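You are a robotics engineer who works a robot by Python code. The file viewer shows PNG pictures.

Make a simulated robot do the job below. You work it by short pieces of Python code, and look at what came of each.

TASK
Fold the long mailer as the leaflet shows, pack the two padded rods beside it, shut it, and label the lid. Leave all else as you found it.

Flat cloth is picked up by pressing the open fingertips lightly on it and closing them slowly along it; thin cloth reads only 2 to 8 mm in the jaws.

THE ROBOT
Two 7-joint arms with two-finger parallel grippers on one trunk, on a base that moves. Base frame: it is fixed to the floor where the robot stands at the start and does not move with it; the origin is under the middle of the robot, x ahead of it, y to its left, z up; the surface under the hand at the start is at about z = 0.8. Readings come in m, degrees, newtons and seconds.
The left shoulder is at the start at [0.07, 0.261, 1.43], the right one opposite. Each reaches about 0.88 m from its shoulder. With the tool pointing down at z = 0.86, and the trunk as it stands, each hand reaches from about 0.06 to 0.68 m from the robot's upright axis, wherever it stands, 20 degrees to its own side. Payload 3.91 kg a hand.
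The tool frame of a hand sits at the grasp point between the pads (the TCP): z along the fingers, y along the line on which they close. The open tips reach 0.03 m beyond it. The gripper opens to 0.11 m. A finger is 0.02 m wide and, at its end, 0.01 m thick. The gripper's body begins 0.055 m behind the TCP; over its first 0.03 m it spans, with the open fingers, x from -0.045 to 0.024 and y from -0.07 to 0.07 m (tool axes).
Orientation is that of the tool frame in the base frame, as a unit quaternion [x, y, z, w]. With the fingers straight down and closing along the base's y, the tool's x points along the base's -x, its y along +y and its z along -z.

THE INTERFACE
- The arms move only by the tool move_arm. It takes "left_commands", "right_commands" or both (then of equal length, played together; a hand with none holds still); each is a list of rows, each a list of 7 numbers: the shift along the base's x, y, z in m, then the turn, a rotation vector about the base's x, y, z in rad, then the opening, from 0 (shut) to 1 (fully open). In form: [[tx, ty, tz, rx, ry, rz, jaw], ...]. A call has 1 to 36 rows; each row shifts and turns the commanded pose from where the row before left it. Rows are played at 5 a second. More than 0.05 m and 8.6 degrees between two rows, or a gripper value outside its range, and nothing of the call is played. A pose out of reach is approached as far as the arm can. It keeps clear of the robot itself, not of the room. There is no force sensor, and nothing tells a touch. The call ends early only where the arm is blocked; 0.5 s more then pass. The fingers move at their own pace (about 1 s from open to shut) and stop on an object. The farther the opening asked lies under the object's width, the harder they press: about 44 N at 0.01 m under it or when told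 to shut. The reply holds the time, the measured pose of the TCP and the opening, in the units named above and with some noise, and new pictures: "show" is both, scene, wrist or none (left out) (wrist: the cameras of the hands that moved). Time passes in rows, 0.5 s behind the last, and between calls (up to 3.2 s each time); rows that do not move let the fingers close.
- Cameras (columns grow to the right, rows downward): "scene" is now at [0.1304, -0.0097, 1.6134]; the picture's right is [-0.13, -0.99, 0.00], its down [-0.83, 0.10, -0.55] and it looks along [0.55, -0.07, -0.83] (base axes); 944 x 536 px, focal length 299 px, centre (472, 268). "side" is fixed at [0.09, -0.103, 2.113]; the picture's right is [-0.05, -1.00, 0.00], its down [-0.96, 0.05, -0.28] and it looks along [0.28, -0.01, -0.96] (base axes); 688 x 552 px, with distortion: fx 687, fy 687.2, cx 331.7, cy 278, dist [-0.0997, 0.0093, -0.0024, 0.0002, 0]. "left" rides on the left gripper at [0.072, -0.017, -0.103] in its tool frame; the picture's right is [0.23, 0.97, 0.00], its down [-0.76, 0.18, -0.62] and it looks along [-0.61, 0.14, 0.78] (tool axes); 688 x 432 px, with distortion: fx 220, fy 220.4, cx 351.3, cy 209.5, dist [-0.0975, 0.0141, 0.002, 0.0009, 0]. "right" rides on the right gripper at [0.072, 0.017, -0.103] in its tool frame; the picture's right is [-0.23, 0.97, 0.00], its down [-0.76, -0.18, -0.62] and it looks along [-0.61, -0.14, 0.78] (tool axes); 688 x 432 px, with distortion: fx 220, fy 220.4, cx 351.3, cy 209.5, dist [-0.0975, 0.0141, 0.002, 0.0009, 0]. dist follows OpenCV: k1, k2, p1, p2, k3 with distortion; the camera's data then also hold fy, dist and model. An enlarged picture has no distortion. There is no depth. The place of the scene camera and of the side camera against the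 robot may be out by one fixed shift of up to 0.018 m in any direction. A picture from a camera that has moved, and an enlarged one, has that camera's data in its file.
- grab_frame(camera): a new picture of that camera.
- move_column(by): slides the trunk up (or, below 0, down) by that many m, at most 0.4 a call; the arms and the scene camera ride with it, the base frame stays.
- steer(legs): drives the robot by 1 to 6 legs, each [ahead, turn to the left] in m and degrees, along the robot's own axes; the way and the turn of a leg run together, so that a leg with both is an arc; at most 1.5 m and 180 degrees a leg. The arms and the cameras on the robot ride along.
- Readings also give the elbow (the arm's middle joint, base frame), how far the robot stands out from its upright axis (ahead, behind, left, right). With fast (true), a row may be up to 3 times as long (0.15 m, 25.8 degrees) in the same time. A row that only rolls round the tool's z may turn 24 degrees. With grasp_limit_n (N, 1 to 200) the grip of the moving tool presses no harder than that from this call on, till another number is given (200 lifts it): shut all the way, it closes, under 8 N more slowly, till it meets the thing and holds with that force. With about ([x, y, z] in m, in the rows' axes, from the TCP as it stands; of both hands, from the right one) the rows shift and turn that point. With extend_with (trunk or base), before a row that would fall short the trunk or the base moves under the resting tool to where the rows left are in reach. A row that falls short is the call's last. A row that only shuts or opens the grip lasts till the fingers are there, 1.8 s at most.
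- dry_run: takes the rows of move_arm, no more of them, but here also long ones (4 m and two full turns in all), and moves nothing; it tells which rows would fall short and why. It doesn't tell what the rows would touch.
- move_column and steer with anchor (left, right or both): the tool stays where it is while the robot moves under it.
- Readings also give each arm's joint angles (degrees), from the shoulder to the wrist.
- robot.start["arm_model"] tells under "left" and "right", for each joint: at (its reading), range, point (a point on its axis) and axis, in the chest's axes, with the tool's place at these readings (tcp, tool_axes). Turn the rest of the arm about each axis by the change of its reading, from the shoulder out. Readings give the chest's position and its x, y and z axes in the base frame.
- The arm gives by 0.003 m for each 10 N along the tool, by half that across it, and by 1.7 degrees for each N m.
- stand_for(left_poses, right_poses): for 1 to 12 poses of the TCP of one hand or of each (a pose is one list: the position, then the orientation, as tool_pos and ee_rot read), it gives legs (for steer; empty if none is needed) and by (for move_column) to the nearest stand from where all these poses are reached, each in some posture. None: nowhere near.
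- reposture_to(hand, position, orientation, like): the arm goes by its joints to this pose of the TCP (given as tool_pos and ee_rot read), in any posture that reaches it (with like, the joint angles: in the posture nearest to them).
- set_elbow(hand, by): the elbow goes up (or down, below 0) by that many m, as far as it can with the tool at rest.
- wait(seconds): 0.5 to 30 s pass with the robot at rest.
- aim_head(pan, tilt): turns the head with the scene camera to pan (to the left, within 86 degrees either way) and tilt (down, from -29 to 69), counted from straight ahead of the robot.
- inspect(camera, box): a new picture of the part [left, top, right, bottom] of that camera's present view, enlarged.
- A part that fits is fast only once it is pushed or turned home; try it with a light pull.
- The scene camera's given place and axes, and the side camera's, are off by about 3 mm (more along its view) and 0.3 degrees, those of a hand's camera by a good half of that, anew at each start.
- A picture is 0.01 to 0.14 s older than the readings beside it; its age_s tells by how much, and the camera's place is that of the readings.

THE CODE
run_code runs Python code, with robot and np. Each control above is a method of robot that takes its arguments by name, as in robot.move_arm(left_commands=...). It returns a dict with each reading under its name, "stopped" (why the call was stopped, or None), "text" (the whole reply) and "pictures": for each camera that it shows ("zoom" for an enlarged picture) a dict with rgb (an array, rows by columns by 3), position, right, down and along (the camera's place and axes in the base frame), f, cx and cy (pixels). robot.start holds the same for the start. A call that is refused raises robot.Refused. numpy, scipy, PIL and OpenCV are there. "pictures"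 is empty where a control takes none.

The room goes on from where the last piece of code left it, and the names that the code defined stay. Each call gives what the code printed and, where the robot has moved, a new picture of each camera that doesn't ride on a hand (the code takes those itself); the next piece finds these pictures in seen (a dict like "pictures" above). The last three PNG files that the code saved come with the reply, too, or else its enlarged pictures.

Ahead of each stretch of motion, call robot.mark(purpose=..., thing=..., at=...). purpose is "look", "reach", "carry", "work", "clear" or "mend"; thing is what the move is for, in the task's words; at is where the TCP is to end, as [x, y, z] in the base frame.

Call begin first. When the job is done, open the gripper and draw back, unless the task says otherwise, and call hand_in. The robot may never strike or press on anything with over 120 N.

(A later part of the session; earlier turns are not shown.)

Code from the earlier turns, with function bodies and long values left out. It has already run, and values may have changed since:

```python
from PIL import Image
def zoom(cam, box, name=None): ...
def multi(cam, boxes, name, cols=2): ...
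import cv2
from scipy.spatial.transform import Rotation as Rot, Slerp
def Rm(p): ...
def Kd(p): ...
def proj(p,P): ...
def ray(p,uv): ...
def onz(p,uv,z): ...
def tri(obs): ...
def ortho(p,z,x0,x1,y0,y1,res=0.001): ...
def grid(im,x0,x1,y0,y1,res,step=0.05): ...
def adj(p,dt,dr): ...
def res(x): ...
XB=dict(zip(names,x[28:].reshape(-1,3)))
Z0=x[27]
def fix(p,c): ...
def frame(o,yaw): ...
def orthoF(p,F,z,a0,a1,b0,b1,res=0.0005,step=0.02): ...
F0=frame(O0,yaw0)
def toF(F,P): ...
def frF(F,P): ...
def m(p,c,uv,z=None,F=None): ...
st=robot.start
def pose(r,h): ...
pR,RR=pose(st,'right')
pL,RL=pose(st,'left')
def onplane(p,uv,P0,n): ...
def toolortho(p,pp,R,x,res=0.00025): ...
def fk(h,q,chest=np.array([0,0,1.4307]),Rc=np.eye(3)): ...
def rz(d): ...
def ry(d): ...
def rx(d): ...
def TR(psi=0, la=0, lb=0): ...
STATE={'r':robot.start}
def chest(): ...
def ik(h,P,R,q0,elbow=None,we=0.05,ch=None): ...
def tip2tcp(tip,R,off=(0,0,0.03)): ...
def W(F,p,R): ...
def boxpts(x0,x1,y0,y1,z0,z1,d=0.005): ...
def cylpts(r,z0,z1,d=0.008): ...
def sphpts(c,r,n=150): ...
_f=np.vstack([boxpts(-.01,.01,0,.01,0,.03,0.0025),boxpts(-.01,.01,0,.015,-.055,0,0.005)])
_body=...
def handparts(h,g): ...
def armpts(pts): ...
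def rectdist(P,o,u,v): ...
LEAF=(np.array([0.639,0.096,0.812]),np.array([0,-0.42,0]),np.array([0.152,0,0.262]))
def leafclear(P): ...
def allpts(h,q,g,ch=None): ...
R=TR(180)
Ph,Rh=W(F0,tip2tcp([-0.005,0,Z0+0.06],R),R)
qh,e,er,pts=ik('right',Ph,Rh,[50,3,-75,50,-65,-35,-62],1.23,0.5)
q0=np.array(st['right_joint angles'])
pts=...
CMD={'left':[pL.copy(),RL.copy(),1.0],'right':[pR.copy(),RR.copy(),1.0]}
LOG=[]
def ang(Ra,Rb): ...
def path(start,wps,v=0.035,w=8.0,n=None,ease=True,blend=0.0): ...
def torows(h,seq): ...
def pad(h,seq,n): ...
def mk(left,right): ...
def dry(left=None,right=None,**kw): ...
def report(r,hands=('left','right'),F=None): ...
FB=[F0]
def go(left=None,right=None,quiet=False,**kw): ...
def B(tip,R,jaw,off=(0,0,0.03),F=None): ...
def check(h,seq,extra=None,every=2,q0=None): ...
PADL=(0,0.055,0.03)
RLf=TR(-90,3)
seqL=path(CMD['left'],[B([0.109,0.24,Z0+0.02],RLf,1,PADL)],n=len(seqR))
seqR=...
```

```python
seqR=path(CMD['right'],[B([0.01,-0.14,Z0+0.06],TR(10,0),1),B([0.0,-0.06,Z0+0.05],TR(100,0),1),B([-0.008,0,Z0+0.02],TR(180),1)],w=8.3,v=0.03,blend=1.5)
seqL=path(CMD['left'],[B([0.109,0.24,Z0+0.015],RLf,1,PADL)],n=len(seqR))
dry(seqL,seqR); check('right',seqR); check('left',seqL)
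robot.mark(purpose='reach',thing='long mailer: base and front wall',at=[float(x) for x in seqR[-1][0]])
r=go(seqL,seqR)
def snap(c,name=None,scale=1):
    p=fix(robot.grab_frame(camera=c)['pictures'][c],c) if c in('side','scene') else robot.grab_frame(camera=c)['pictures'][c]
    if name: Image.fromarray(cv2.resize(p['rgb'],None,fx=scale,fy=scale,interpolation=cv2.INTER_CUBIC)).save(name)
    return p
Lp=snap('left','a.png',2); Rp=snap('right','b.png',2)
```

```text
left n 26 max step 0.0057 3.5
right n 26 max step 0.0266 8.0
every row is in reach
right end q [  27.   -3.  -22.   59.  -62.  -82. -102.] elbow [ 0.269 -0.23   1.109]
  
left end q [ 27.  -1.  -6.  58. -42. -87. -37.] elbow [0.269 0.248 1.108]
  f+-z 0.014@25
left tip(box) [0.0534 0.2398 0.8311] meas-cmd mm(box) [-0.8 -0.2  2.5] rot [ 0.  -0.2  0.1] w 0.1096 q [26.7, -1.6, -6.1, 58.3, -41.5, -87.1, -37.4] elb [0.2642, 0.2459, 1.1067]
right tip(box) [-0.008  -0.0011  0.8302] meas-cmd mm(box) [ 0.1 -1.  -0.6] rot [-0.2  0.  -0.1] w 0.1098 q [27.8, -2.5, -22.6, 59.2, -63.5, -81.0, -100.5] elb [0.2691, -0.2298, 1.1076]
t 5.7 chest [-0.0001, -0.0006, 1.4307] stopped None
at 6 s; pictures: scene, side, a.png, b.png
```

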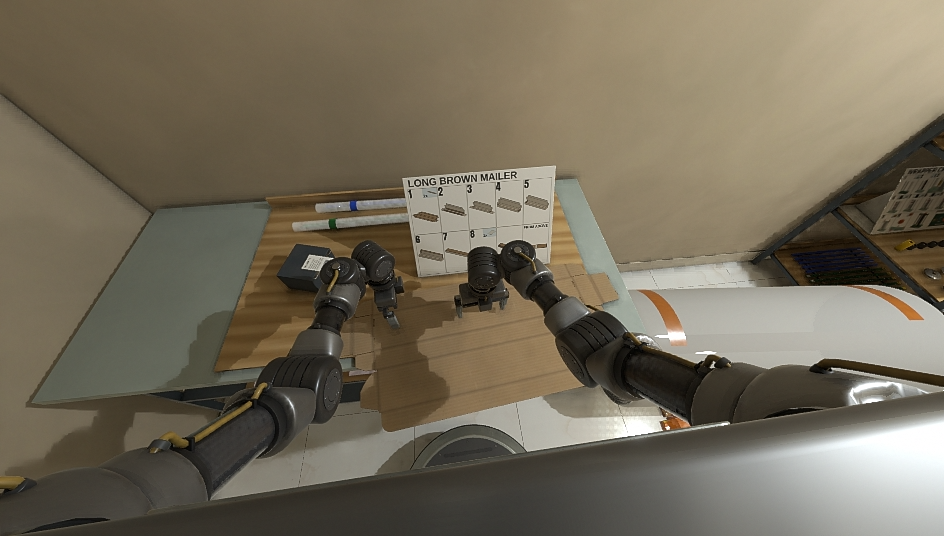

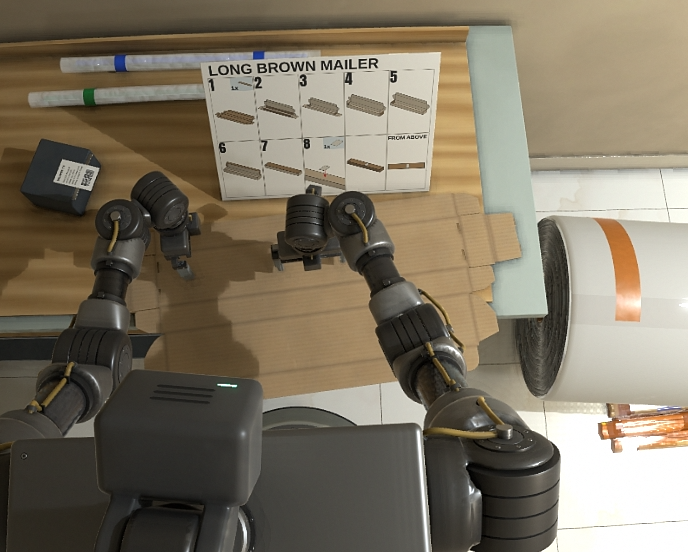

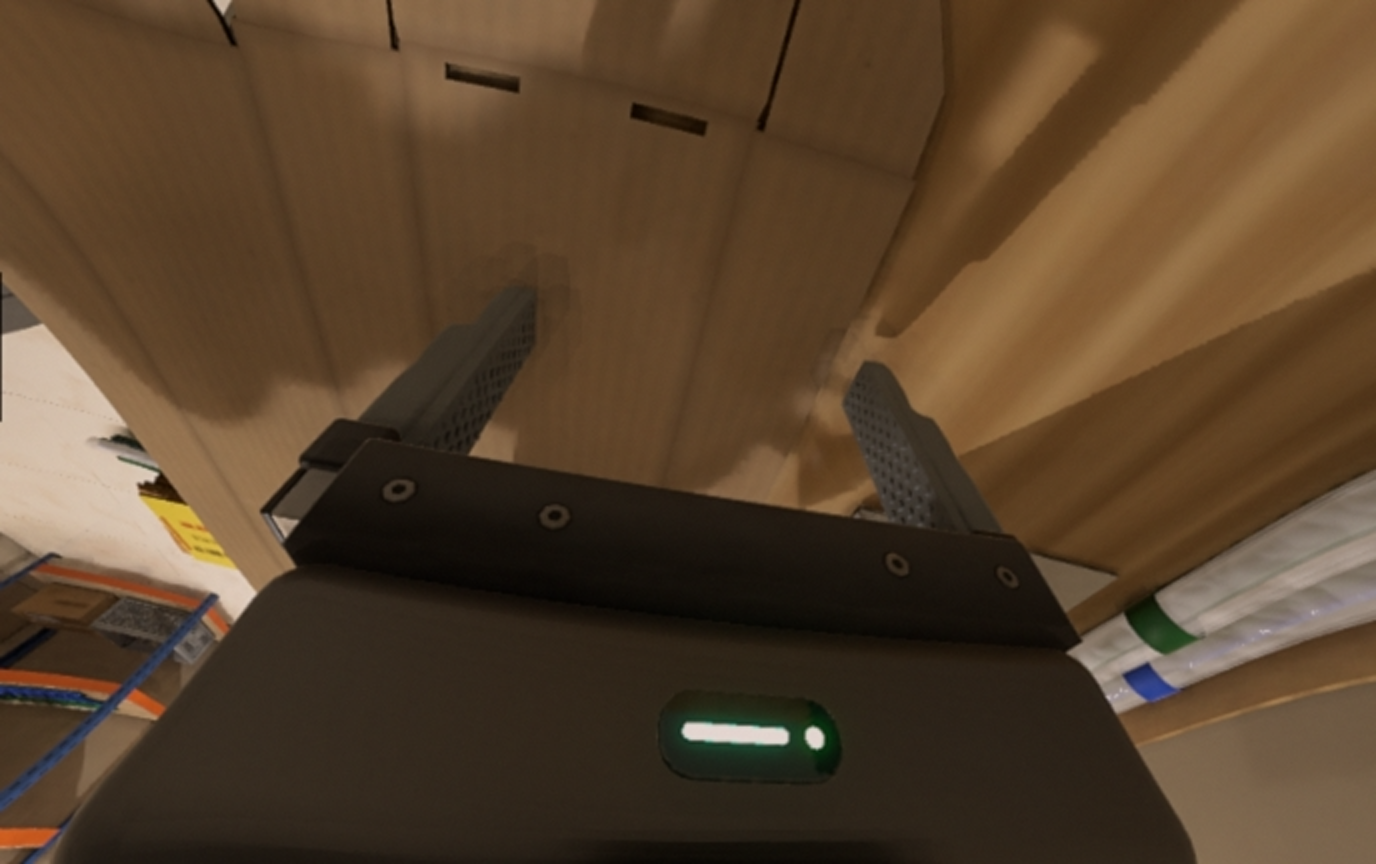

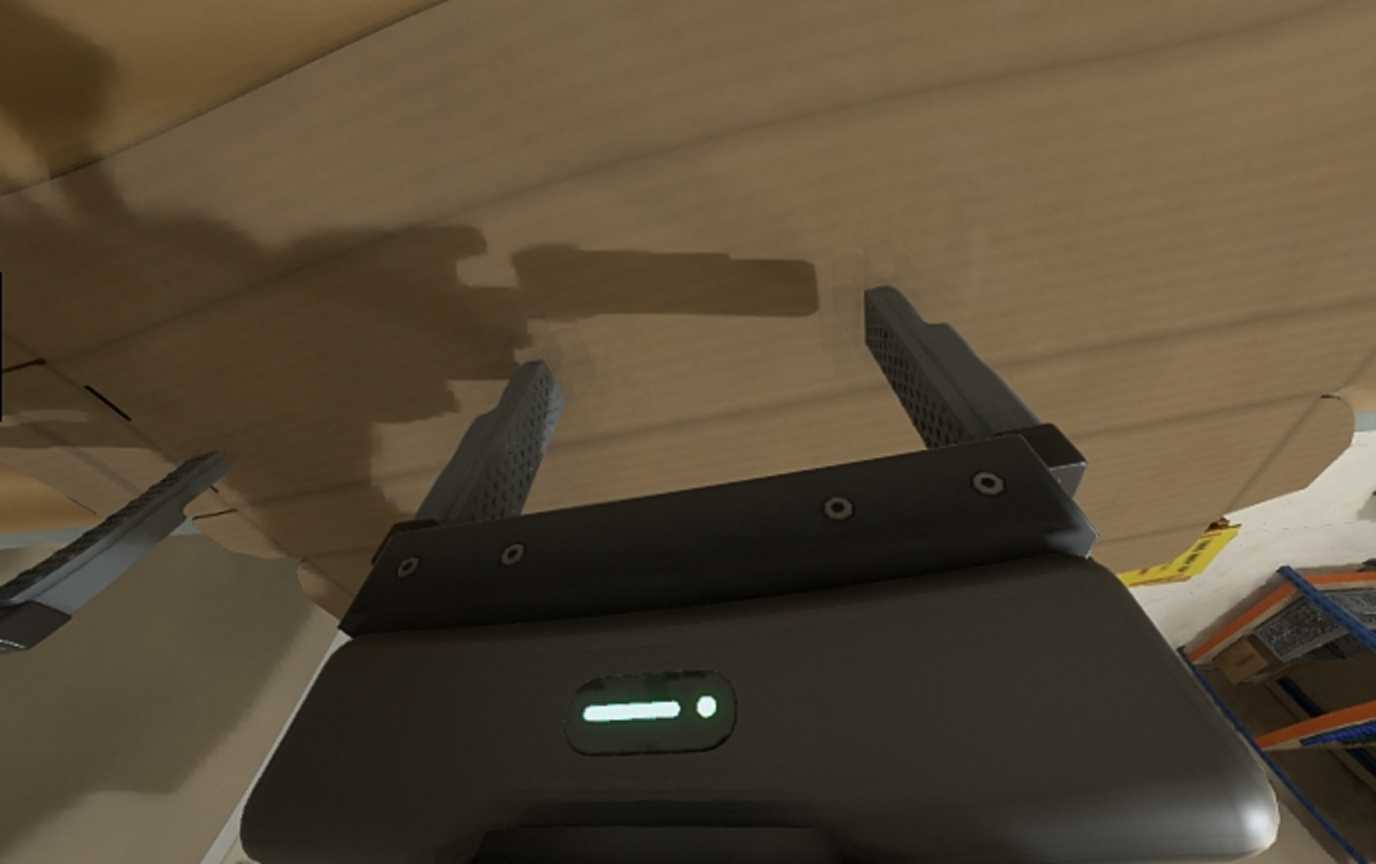

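```python
def fkm(r,h):
    p,R,pts,_=fk(h,r[h+'_joint angles'],np.array(r['chest position']),np.array(r['chest axes']).T); return p,R
for h in ('left','right'):
    for rr in (st,LOG[-1]): print(h,((fkm(rr,h)[0]-rr[h+'_tool_pos'])*1000).round(1), ((fkm(rr,h)[0]-fk(h,rr[h+'_joint angles'])[0])*1000).round(1))
sl={'LslotN_near':(446/2,71/2),'LslotN_far':(519/2,85.5/2),'LslotF_near':(632/2,111/2),'LslotF_far':(706/2,128/2)}
for k,uv in sl.items():
    print(k,toF(F0,onz(Lp,uv,Z0)),toF(F0,XB[k]))
for uv in ((915,180),(880,275),(945,92)): print(toF(F0,onz(Lp,(uv[0]/2,uv[1]/2),Z0)))
d1=fix(zoom('side',[10,125,120,225],'a.png'),'side'); d2=fix(zoom('scene',[270,235,345,300],'b.png'),'scene')
Image.fromarray(orthoF(Lp,F0,Z0,-0.12,0.16,0.15,0.38,0.0003,0.02)).save('c.png')
```

```text
left [-0.1 -1.   1.3] [ 0.1 -0.4 -0.1]
left [-0.3 -2.1 -1.2] [-0.1 -0.5  0. ]
right [-0.1 -1.   0.5] [ 0.1 -0.4 -0.1]
right [-0.4 -1.   0.8] [-0.1 -0.5 -0. ]
LslotN_near [-0.0415  0.3009  0.8108] [-0.0393  0.3017  0.8107]
LslotN_far [-0.0189  0.3008  0.8108] [-0.0169  0.3018  0.8107]
LslotF_near [0.0154 0.3008 0.8108] [0.0167 0.3016 0.811 ]
LslotF_far [0.0379 0.3012 0.8108] [0.0395 0.3018 0.8107]
[0.1048 0.3041 0.8108]
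[0.1077 0.2726 0.8108]
[0.1021 0.3285 0.8108]
at 6 s; pictures: a.png, b.png, c.png
```

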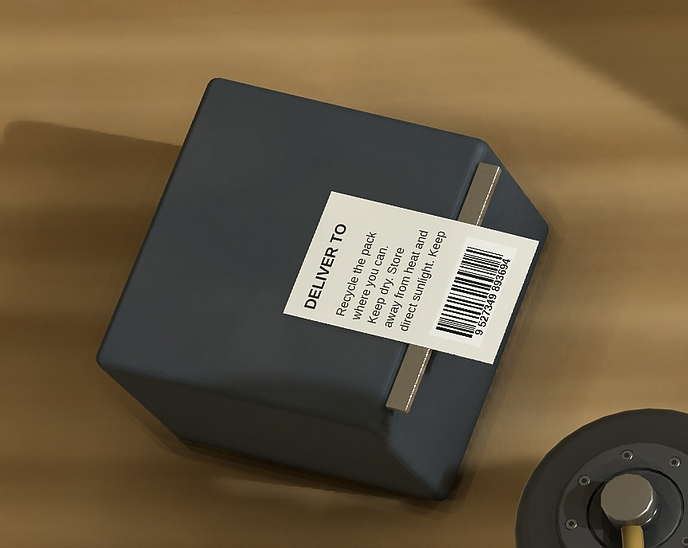

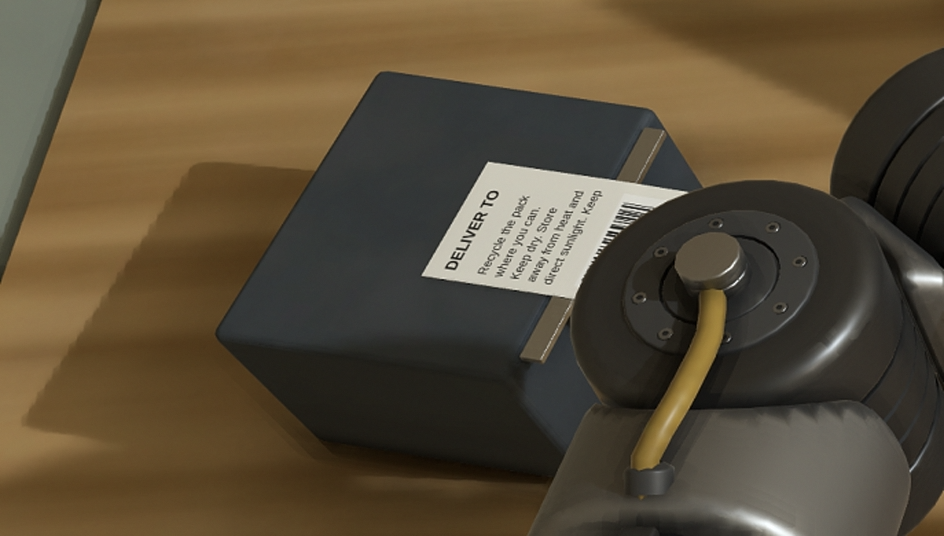

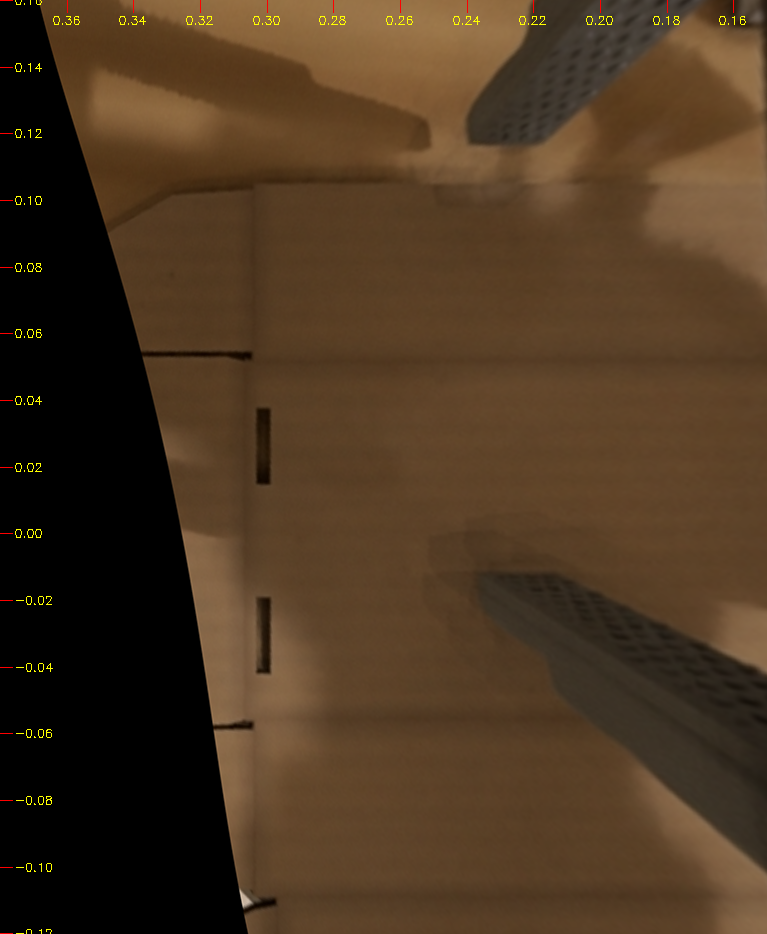

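```python
CH=[np.array([0,0,1.4307]),np.eye(3)]
def chest(): return CH[0],CH[1]
def est(h,r=None):
    r=r or STATE['r']; p,R,_,_=fk(h,r[h+'_joint angles'],*CH); return p,R
for h in ('left','right'):
    d=est(h)[0]-CMD[h][0]; print(h,d*1000, (est(h,st)[0]-st[h+'_tool_pos'])*1000)
    CMD[h][0]=CMD[h][0]+d
def report(r,hands=('left','right'),F=None):
    F=F or FB[0]
    for h in hands:
        p,R=pose(r,h); pe,Re=est(h,r); c=CMD[h]
        print(h,'tip',toF(F,pe+Re@[0,0,0.03]),'fk-cmd',((pe-c[0])@F[1]*1000).round(1),'read-cmd',((p-c[0])@F[1]*1000).round(1),'rot',(np.degrees(Rot.from_matrix(Re@c[1].T).as_rotvec())@F[1]).round(1),'w',r[h+'_gripper_width'],'q',r[h+'_joint angles'],'elb',r[h+'_elbow'])
    print('t',r['t'],'chest',r['chest position'],'stopped',r['stopped'])
ZT=Z0-0.003
seqR=path(CMD['right'],[B([-0.008,0,Z0-0.005],TR(180),1)],n=5)
seqL=path(CMD['left'],[B([0.1085,0.24,ZT-0.0007],RLf,1,PADL)],n=5)
robot.mark(purpose='reach',thing='long mailer: base and front wall',at=[float(x) for x in seqL[-1][0]])
r=go(seqL,seqR)
zoom('left',[380,120,480,220],'a.png');
```

```text
left [-0.9522 -1.8898  1.2612] [-0.2235 -0.5927  1.4061]
right [-0.1983 -1.4675  0.2758] [-0.1895 -0.6192  0.6084]
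left tip [0.0541 0.2395 0.811 ] fk-cmd [ 0.3 -0.4  1.1] read-cmd [-1.  -1.2  0.5] rot [-0.  -0.5  0.1] w 0.1098 q [27.5, -0.2, -10.0, 54.1, -38.7, -81.9, -37.8] elb [0.2732, 0.2559, 1.1074]
right tip [-0.0063  0.0017  0.8112] fk-cmd [1.6 1.7 5.4] read-cmd [-0.7  2.   5.4] rot [-0.  -0.2  0.1] w 0.1098 q [29.1, -1.2, -28.9, 55.3, -56.7, -74.9, -103.0] elb [0.2782, -0.2347, 1.1175]
t 7.2 chest [-0.002, -0.0002, 1.4298] stopped None
at 7 s; pictures: scene, side, a.png
```

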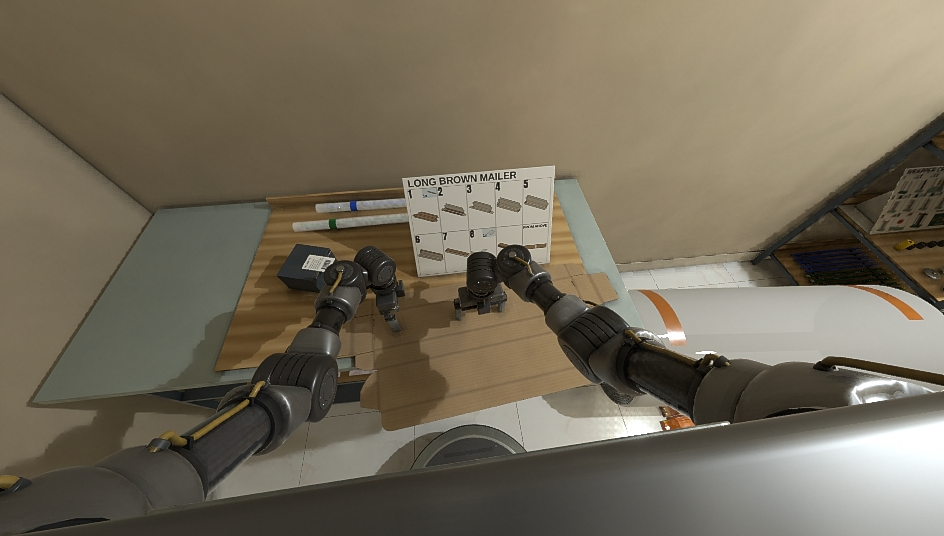

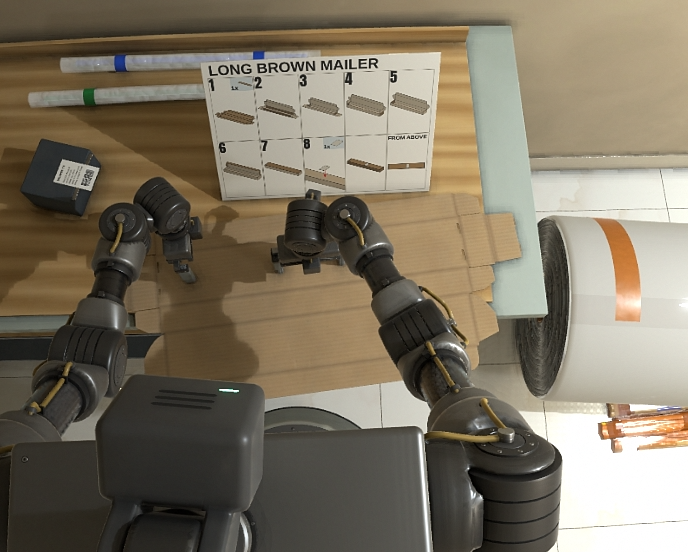

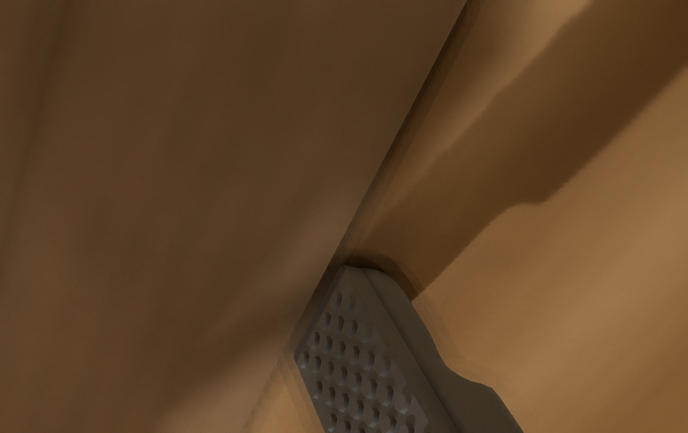

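```python
def fw(th,sq=0.0,lag=0.0):
    t=np.radians(th)
    return B([0.053+0.052*np.cos(t)+0.0015*np.sin(t)-sq,0.24,ZT+0.052*np.sin(t)-lag],RLf,1,PADL)
seq=[B([0.105,0.24,ZT-0.0003],RLf,1,PADL),B([0.1022,0.24,ZT],RLf,1,PADL),fw(3,0.003),fw(8,0.003),fw(15,0.003,0.0005),fw(23,0.003,0.001),fw(30,0.003,0.002)]
robot.mark(purpose='work',thing='front wall of the mailer',at=[float(x) for x in seq[-1][0]])
r=go(seq)
Lp=snap('left','a.png',2)
```

```text
left tip [0.0431 0.241  0.8359] fk-cmd [2.1 1.  1.3] read-cmd [1.2 0.8 0.3] rot [-0.  -0.2  0.2] w 0.11 q [24.5, -2.3, -3.7, 62.7, -43.7, -90.1, -36.9] elb [0.2532, 0.2421, 1.1003]
right tip [-0.0067  0.0021  0.8117] fk-cmd [1.3 2.1 6. ] read-cmd [-0.6  2.1  5.4] rot [-0.  -0.1  0.1] w 0.1099 q [29.1, -1.3, -28.7, 55.3, -57.0, -75.1, -102.8] elb [0.277, -0.2373, 1.1154]
t 9.6 chest [-0.0012, -0.0007, 1.4298] stopped None
at 10 s; pictures: scene, side, a.png
```

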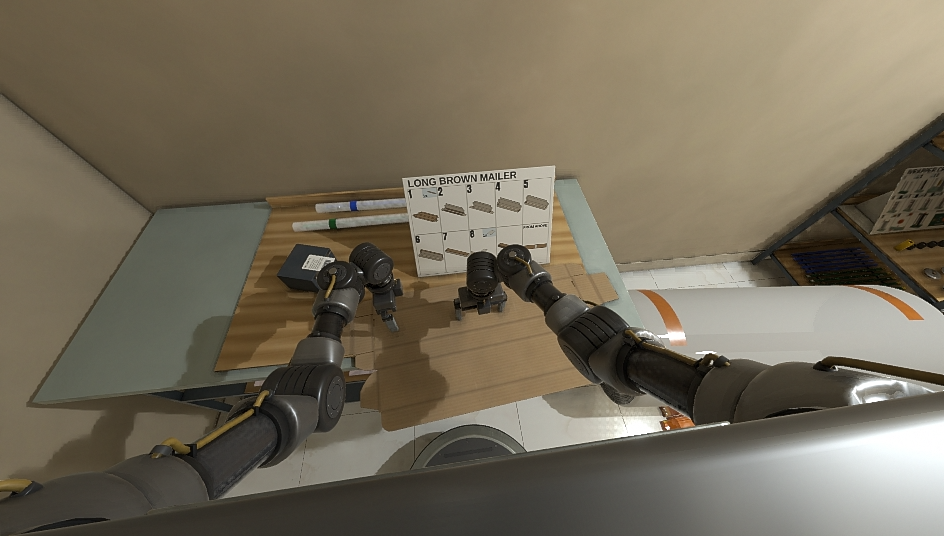

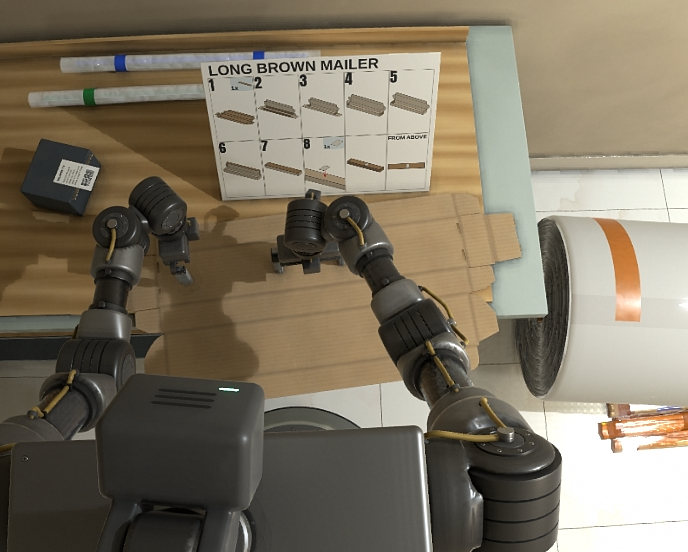

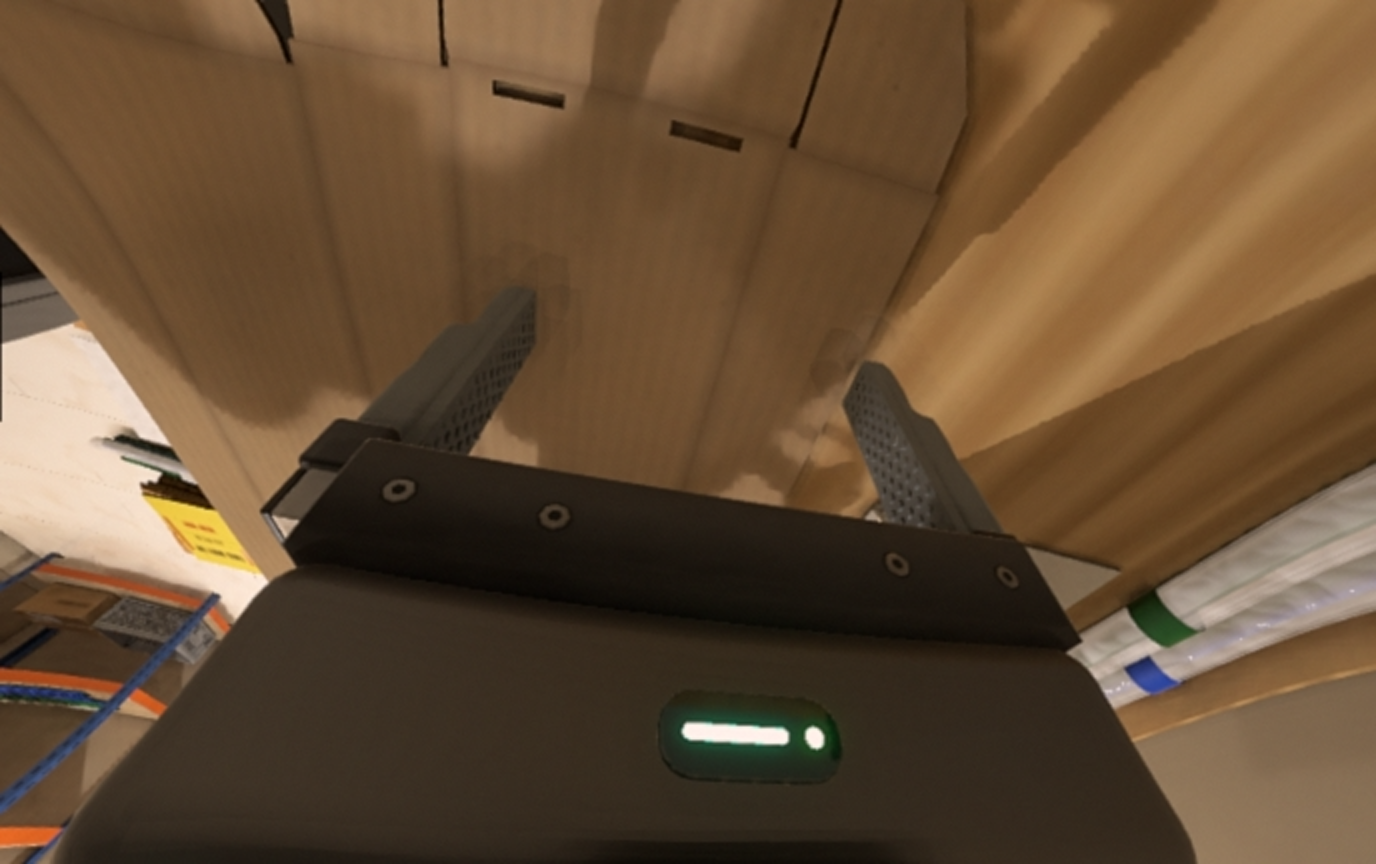

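```python
def hand(h,box=None,name=None,scale=2):
    p=robot.grab_frame(camera=h)['pictures'][h] if box is None else zoom(h,box)
    p=dict(p); r=STATE['r']; pe,Re=est(h); pm,Rm_=pose(r,h)
    p=adj(p,(pe-pm)*0.5,np.zeros(3))
    if name: Image.fromarray(cv2.resize(p['rgb'],None,fx=scale if box is None else 1,fy=scale if box is None else 1,interpolation=cv2.INTER_CUBIC)).save(name)
    return p
Lp=hand('left')
sl={'LslotN_near':(493/2,87/2),'LslotN_far':(564/2,101/2),'LslotF_near':(671/2,128/2),'LslotF_far':(741/2,145/2)}
for k,uv in sl.items():
    print(k,toF(F0,onz(Lp,uv,Z0)),toF(F0,XB[k]))
Image.fromarray(orthoF(Lp,F0,Z0,-0.12,0.16,0.15,0.38,0.0003,0.02)).save('a.png')
zS2=fix(zoom('side',[455,195,555,345],'b.png'),'side')
hand('left',[380,60,500,220],'c.png');
```

```text
LslotN_near [-0.0406  0.3006  0.8108] [-0.0393  0.3017  0.8107]
LslotN_far [-0.0177  0.3009  0.8108] [-0.0169  0.3018  0.8107]
LslotF_near [0.0168 0.3004 0.8108] [0.0167 0.3016 0.811 ]
LslotF_far [0.0396 0.3008 0.8108] [0.0395 0.3018 0.8107]
at 10 s; pictures: a.png, b.png, c.png
```

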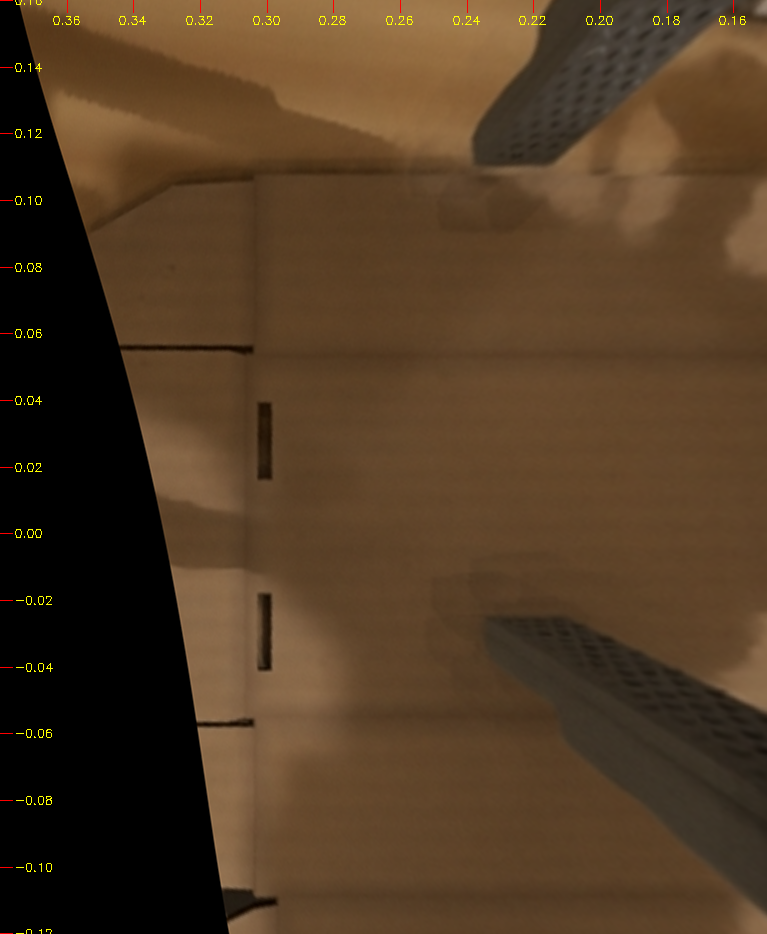

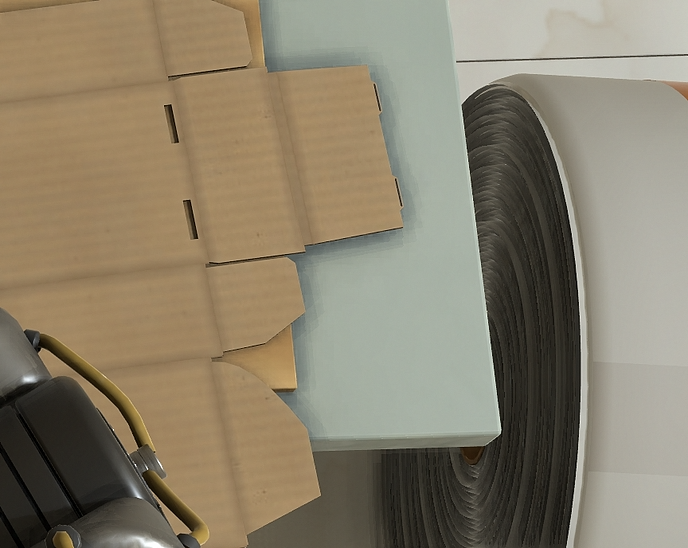

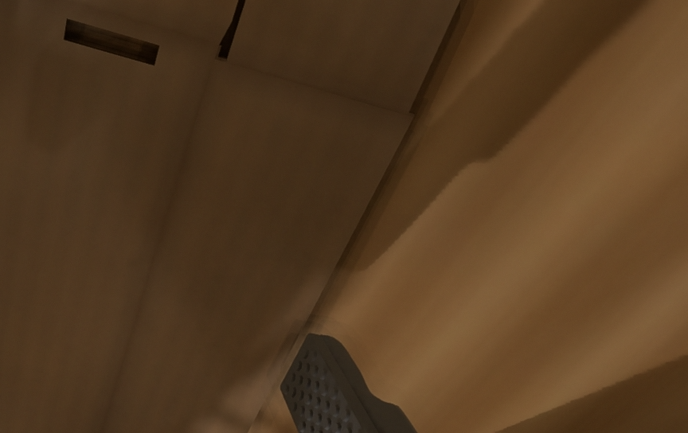

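```python
seq=[B([0.106,0.24,ZT+0.015],RLf,1,PADL),B([0.109,0.24,ZT+0.006],RLf,1,PADL),B([0.109,0.24,ZT-0.002],RLf,1,PADL),B([0.108,0.24,ZT-0.002],RLf,1,PADL),B([0.103,0.24,ZT-0.0015],RLf,1,PADL),B([0.098,0.24,ZT-0.001],RLf,1,PADL)]
robot.mark(purpose='mend',thing='front wall of the mailer',at=[float(x) for x in seq[-1][0]])
r=go(seq)
hand('left',[380,120,480,220],'a.png');
zS2=fix(zoom('side',[455,195,555,345],'b.png'),'side')
```

```text
left tip [0.0491 0.2416 0.8119] fk-cmd [5.5 1.6 2.2] read-cmd [5.1 2.  1.7] rot [-0.1 -1.   0.2] w 0.11 q [26.1, 0.0, -9.5, 56.6, -39.8, -82.6, -36.9] elb [0.2658, 0.2546, 1.104]
right tip [-0.0078  0.0025  0.812 ] fk-cmd [0.2 2.6 6.2] read-cmd [0.4 2.5 5.8] rot [-0.1  0.   0.2] w 0.1098 q [29.0, -1.4, -28.5, 55.4, -57.3, -75.4, -102.7] elb [0.277, -0.2373, 1.1154]
t 11.3 chest [-0.0005, 0.0011, 1.4299] stopped None
at 11 s; pictures: scene, side, a.png, b.png
```

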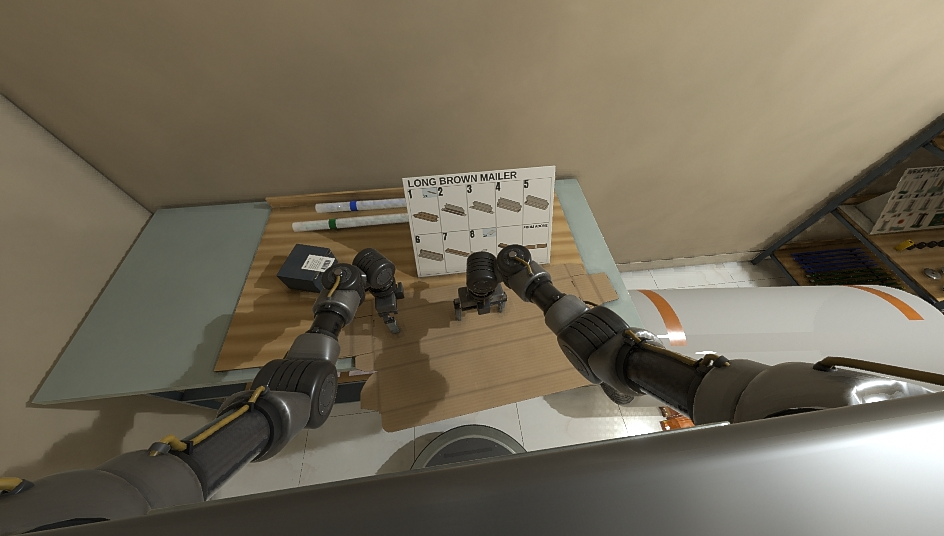

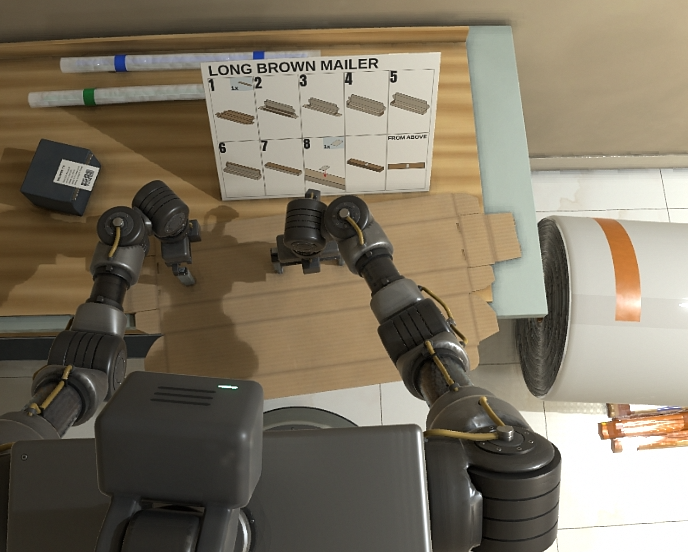

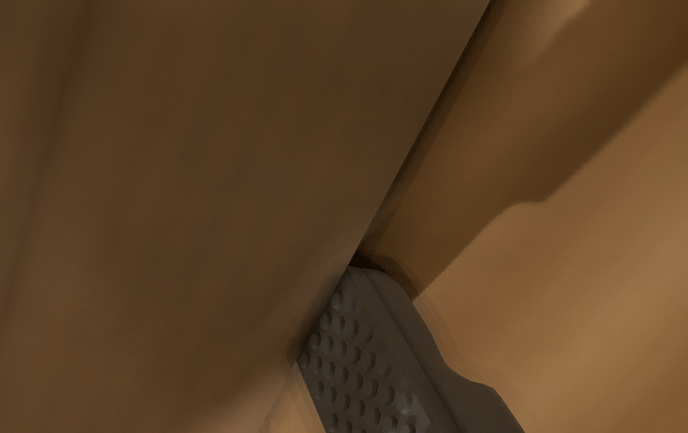

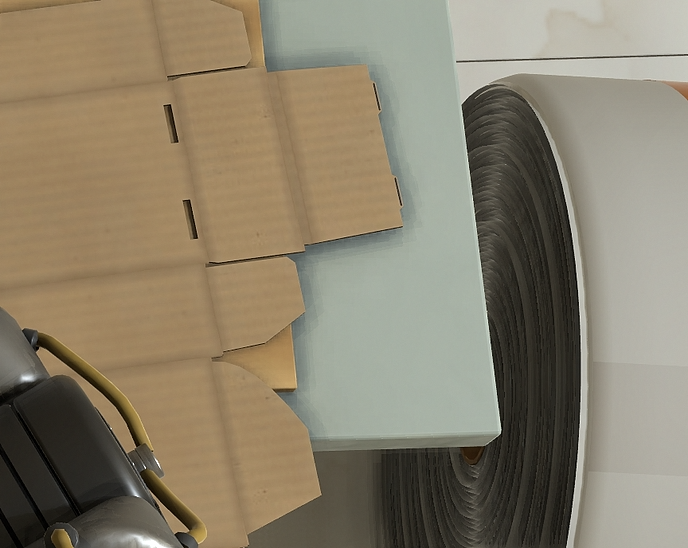

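```python
seq=[B([0.098,0.24,ZT+0.001],RLf,1,PADL),B([0.0977,0.24,ZT+0.003],RLf,1,PADL),B([0.0973,0.24,ZT+0.006],RLf,1,PADL),B([0.0967,0.24,ZT+0.009],RLf,1,PADL),B([0.096,0.24,ZT+0.012],RLf,1,PADL)]
robot.mark(purpose='work',thing='front wall of the mailer',at=[float(x) for x in seq[-1][0]])
r=go(seq)
hand('left',[380,120,480,220],'a.png');
hand('left',None,'b.png');
```

```text
left tip [0.0436 0.2429 0.822 ] fk-cmd [ 2.5  2.8 -0.6] read-cmd [ 1.8  2.2 -1.6] rot [ 0.  -0.1  0.2] w 0.11 q [25.2, -1.0, -6.4, 59.4, -42.2, -86.5, -36.6] elb [0.2576, 0.2514, 1.1]
right tip [-0.0073  0.0015  0.8108] fk-cmd [0.7 1.6 5.1] read-cmd [0.3 2.8 5.8] rot [-0.1  0.1  0.1] w 0.1098 q [29.1, -1.3, -28.7, 55.1, -56.9, -75.1, -102.9] elb [0.2808, -0.2381, 1.1124]
t 12.7 chest [-0.0036, 0.0001, 1.4297] stopped None
at 13 s; pictures: scene, side, a.png, b.png
```

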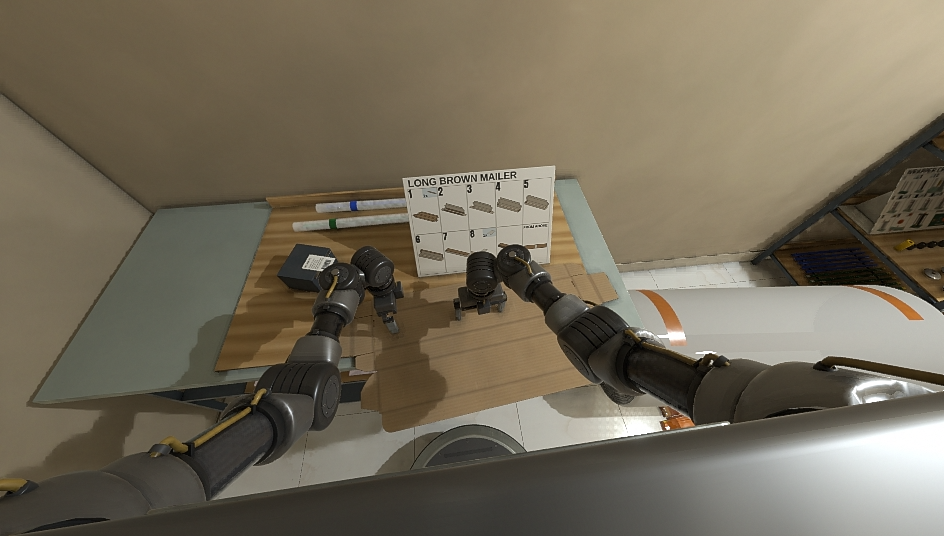

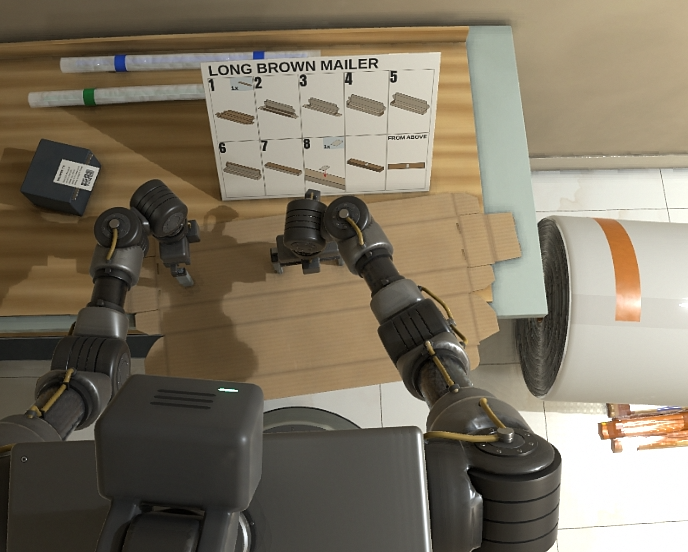

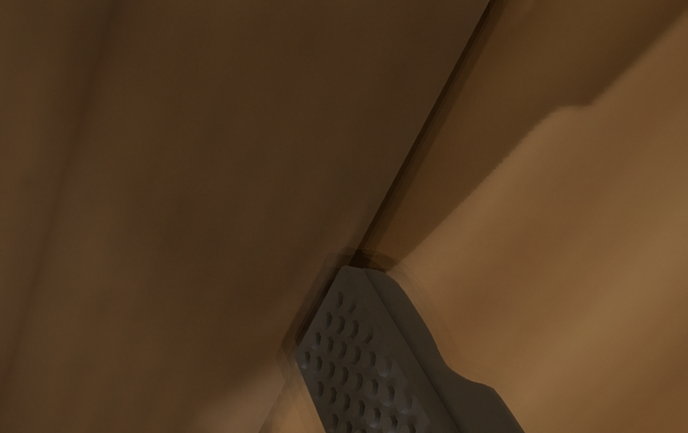

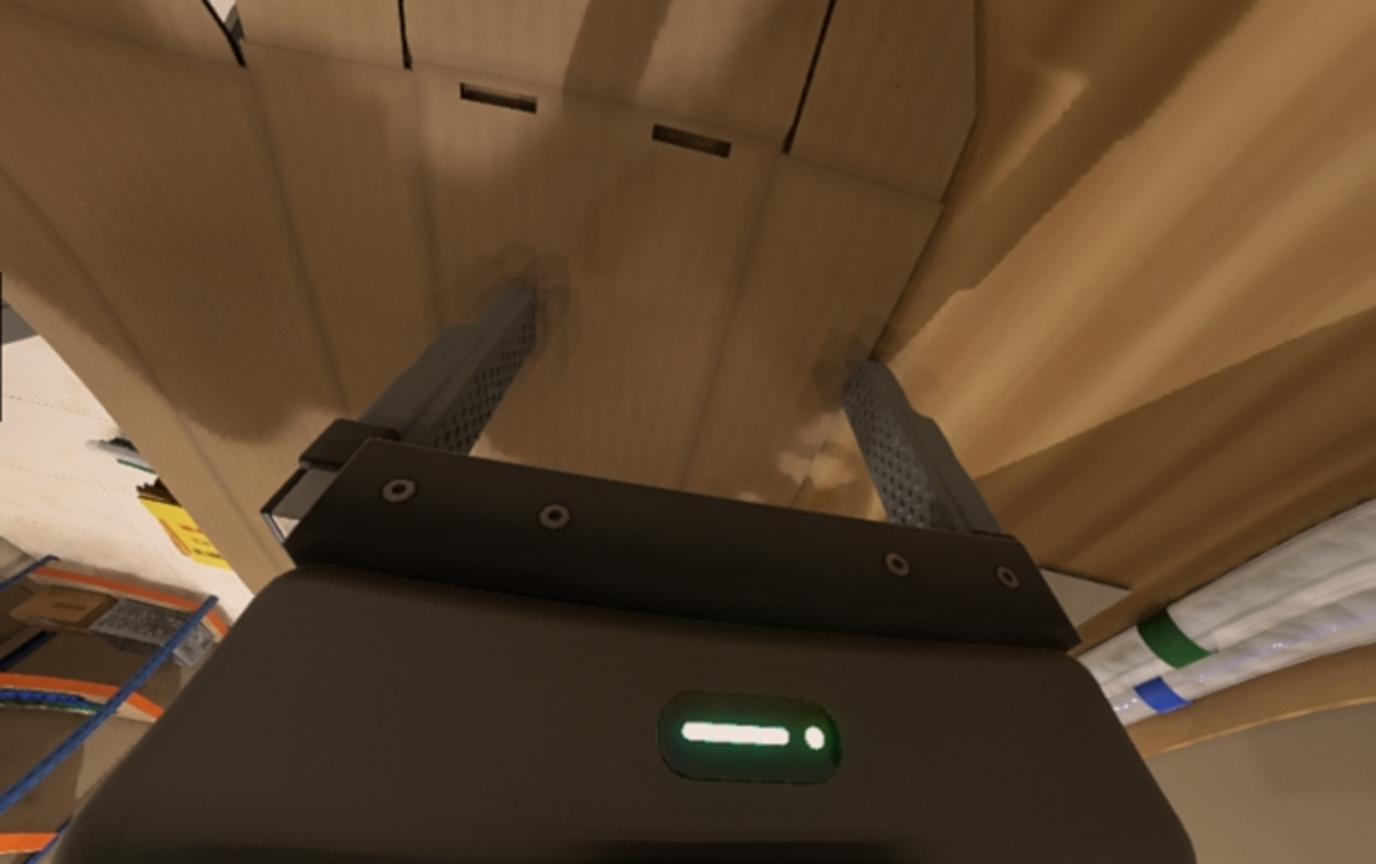

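```python
# kinematic model of the blank, top (inside) surface, hinges at mid-thickness
TH=0.003
def T(R=np.eye(3),t=(0,0,0)):
    M=np.eye(4);M[:3,:3]=R;M[:3,3]=t;return M
def model(A):
    g=lambda k:A.get(k,0.0); out={}
    Mb=T(t=(0,0,Z0-TH/2))
    def put(n,M,poly): out[n]=(M,np.array([[x,y,0] for x,y in poly]))
    put('base',Mb,[(-.053,-.308),(.053,-.308),(.053,.308),(-.053,.308)])
    Mf=Mb@T(ry(-g('front')),(.053,0,0)); put('front',Mf,[(0,-.305),(.0525,-.305),(.0525,.305),(0,.305)])
    Mk=Mb@T(ry(g('back')),(-.053,0,0)); put('back',Mk,[(0,-.305),(-.053,-.305),(-.053,.305),(0,.305)])
    Ml=Mk@T(ry(g('lid')),(-.053,0,0)); put('lid',Ml,[(0,-.298),(-.103,-.298),(-.103,.298),(0,.298)])
    Mt=Ml@T(ry(g('tuck')),(-.103,0,0)); put('tuck',Mt,[(0,-.293),(-.025,-.293),(-.041,-.286),(-.048,-.27),(-.048,.27),(-.041,.286),(-.025,.293),(0,.293)])
    for s,n in ((1,'L'),(-1,'R')):
        ear=[(.004,0),(.004,.045),(.008,.049),(.035,.049),(.0495,.025),(.0505,0)]
        put('fe'+n,Mf@T(rx(s*g('fe'+n)),(0,s*.305,0)),[(x,s*y) for x,y in ear])
        put('be'+n,Mk@T(rx(s*g('be'+n)),(0,s*.305,0)),[(-x,s*y) for x,y in ear])
        put('sf'+n,Ml@T(rx(s*g('sf'+n)),(0,s*.298,0)),[(-x,s*y) for x,y in [(.002,0),(.008,.012),(.025,.031),(.046,.043),(.084,.043),(.101,0)]])
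        Mo=Mb@T(rx(s*g('ow'+n)),(0,s*.308,0)); put('ow'+n,Mo,[(-.0543,0),(.0543,0),(.0543,s*.053),(-.0543,s*.053)])
        Ms=Mo@T(rx(s*g('st'+n)),(0,s*.053,0)); put('st'+n,Ms,[(-.051,0),(.051,0),(.051,s*.0065),(-.051,s*.0065)])
        Mi=Ms@T(rx(s*g('iw'+n)),(0,s*.0065,0)); put('iw'+n,Mi,[(-.051,0),(.051,0),(.0475,s*.0495),(-.0475,s*.0495)])
    return out
def mpt(A,n,xyz,F=None):
    M=model(A)[n][0]; return frF(F or FB[0],M[:3,:3]@np.array(xyz)+M[:3,3])
def draw(p,A,name=None,F=None,scale=1,side=0.0015,only=None):
    im=cv2.resize(p['rgb'],None,fx=scale,fy=scale,interpolation=cv2.INTER_CUBIC).copy()
    for n,(M,poly) in model(A).items():
        if only and n not in only: continue
        P=frF(F or FB[0],(poly+[0,0,side])@M[:3,:3].T+M[:3,3])
        for i in range(len(P)):
            seg=np.linspace(P[i],P[(i+1)%len(P)],30); uv=proj(p,seg); Q=(seg-p['position'])@Rm(p).T
            ok=(Q[:,2]>0.02)&(np.hypot(Q[:,0],Q[:,1])<2.2*Q[:,2]); uv=(uv+0.5)*scale-0.5
            for k in range(29):
                if ok[k] and ok[k+1]: cv2.line(im,tuple(np.round(uv[k]*16).astype(int)),tuple(np.round(uv[k+1]*16).astype(int)),(0,255,255),1,cv2.LINE_AA,4)
    if name: Image.fromarray(im).save(name)
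    return im
def rects(A,F=None):
    out={}
    for n,(M,poly) in model(A).items():
        lo,hi=poly.min(0),poly.max(0); f=lambda x:frF(F or FB[0],M[:3,:3]@x+M[:3,3])
        o=f(lo); out[n]=(o,f(np.array([hi[0],lo[1],0]))-o,f(np.array([lo[0],hi[1],0]))-o)
    return out
Lp=hand('left')
sl={'LslotN_near':(460.5/2,91/2),'LslotN_far':(536/2,105/2),'LslotF_near':(653/2,132/2),'LslotF_far':(730/2,150/2)}
for k,uv in sl.items(): print(k,toF(F0,onz(Lp,uv,Z0)))
for th in (0,4,8,12): print(th,proj(Lp,mpt({'front':th},'front',(.0525,.305,.0015)))*2, (942,203))
s1b=fix(zoom('side',[440,185,500,235],'b.png'),'side')
for th in (0,4,8,12): print(th,proj(s1b,mpt({'front':th},'front',(.0525,-.305,.0015))))
draw(Lp,{'front':4},'a.png',scale=2);
```

```text
LslotN_near [-0.0434  0.302   0.8108]
LslotN_far [-0.021   0.3023  0.8108]
LslotF_near [0.0134 0.3023 0.8108]
LslotF_far [0.0362 0.3028 0.8108]
0 [[947.3235 208.2359]] (942, 203)
4 [[951.5282 210.7597]] (942, 203)
8 [[955.1407 213.1286]] (942, 203)
12 [[958.1043 215.3185]] (942, 203)
0 [[155.2611  89.5922]]
4 [[158.7901  82.9288]]
8 [[162.5662  77.5407]]
12 [[166.5729  73.4636]]
at 13 s; pictures: b.png, a.png
```

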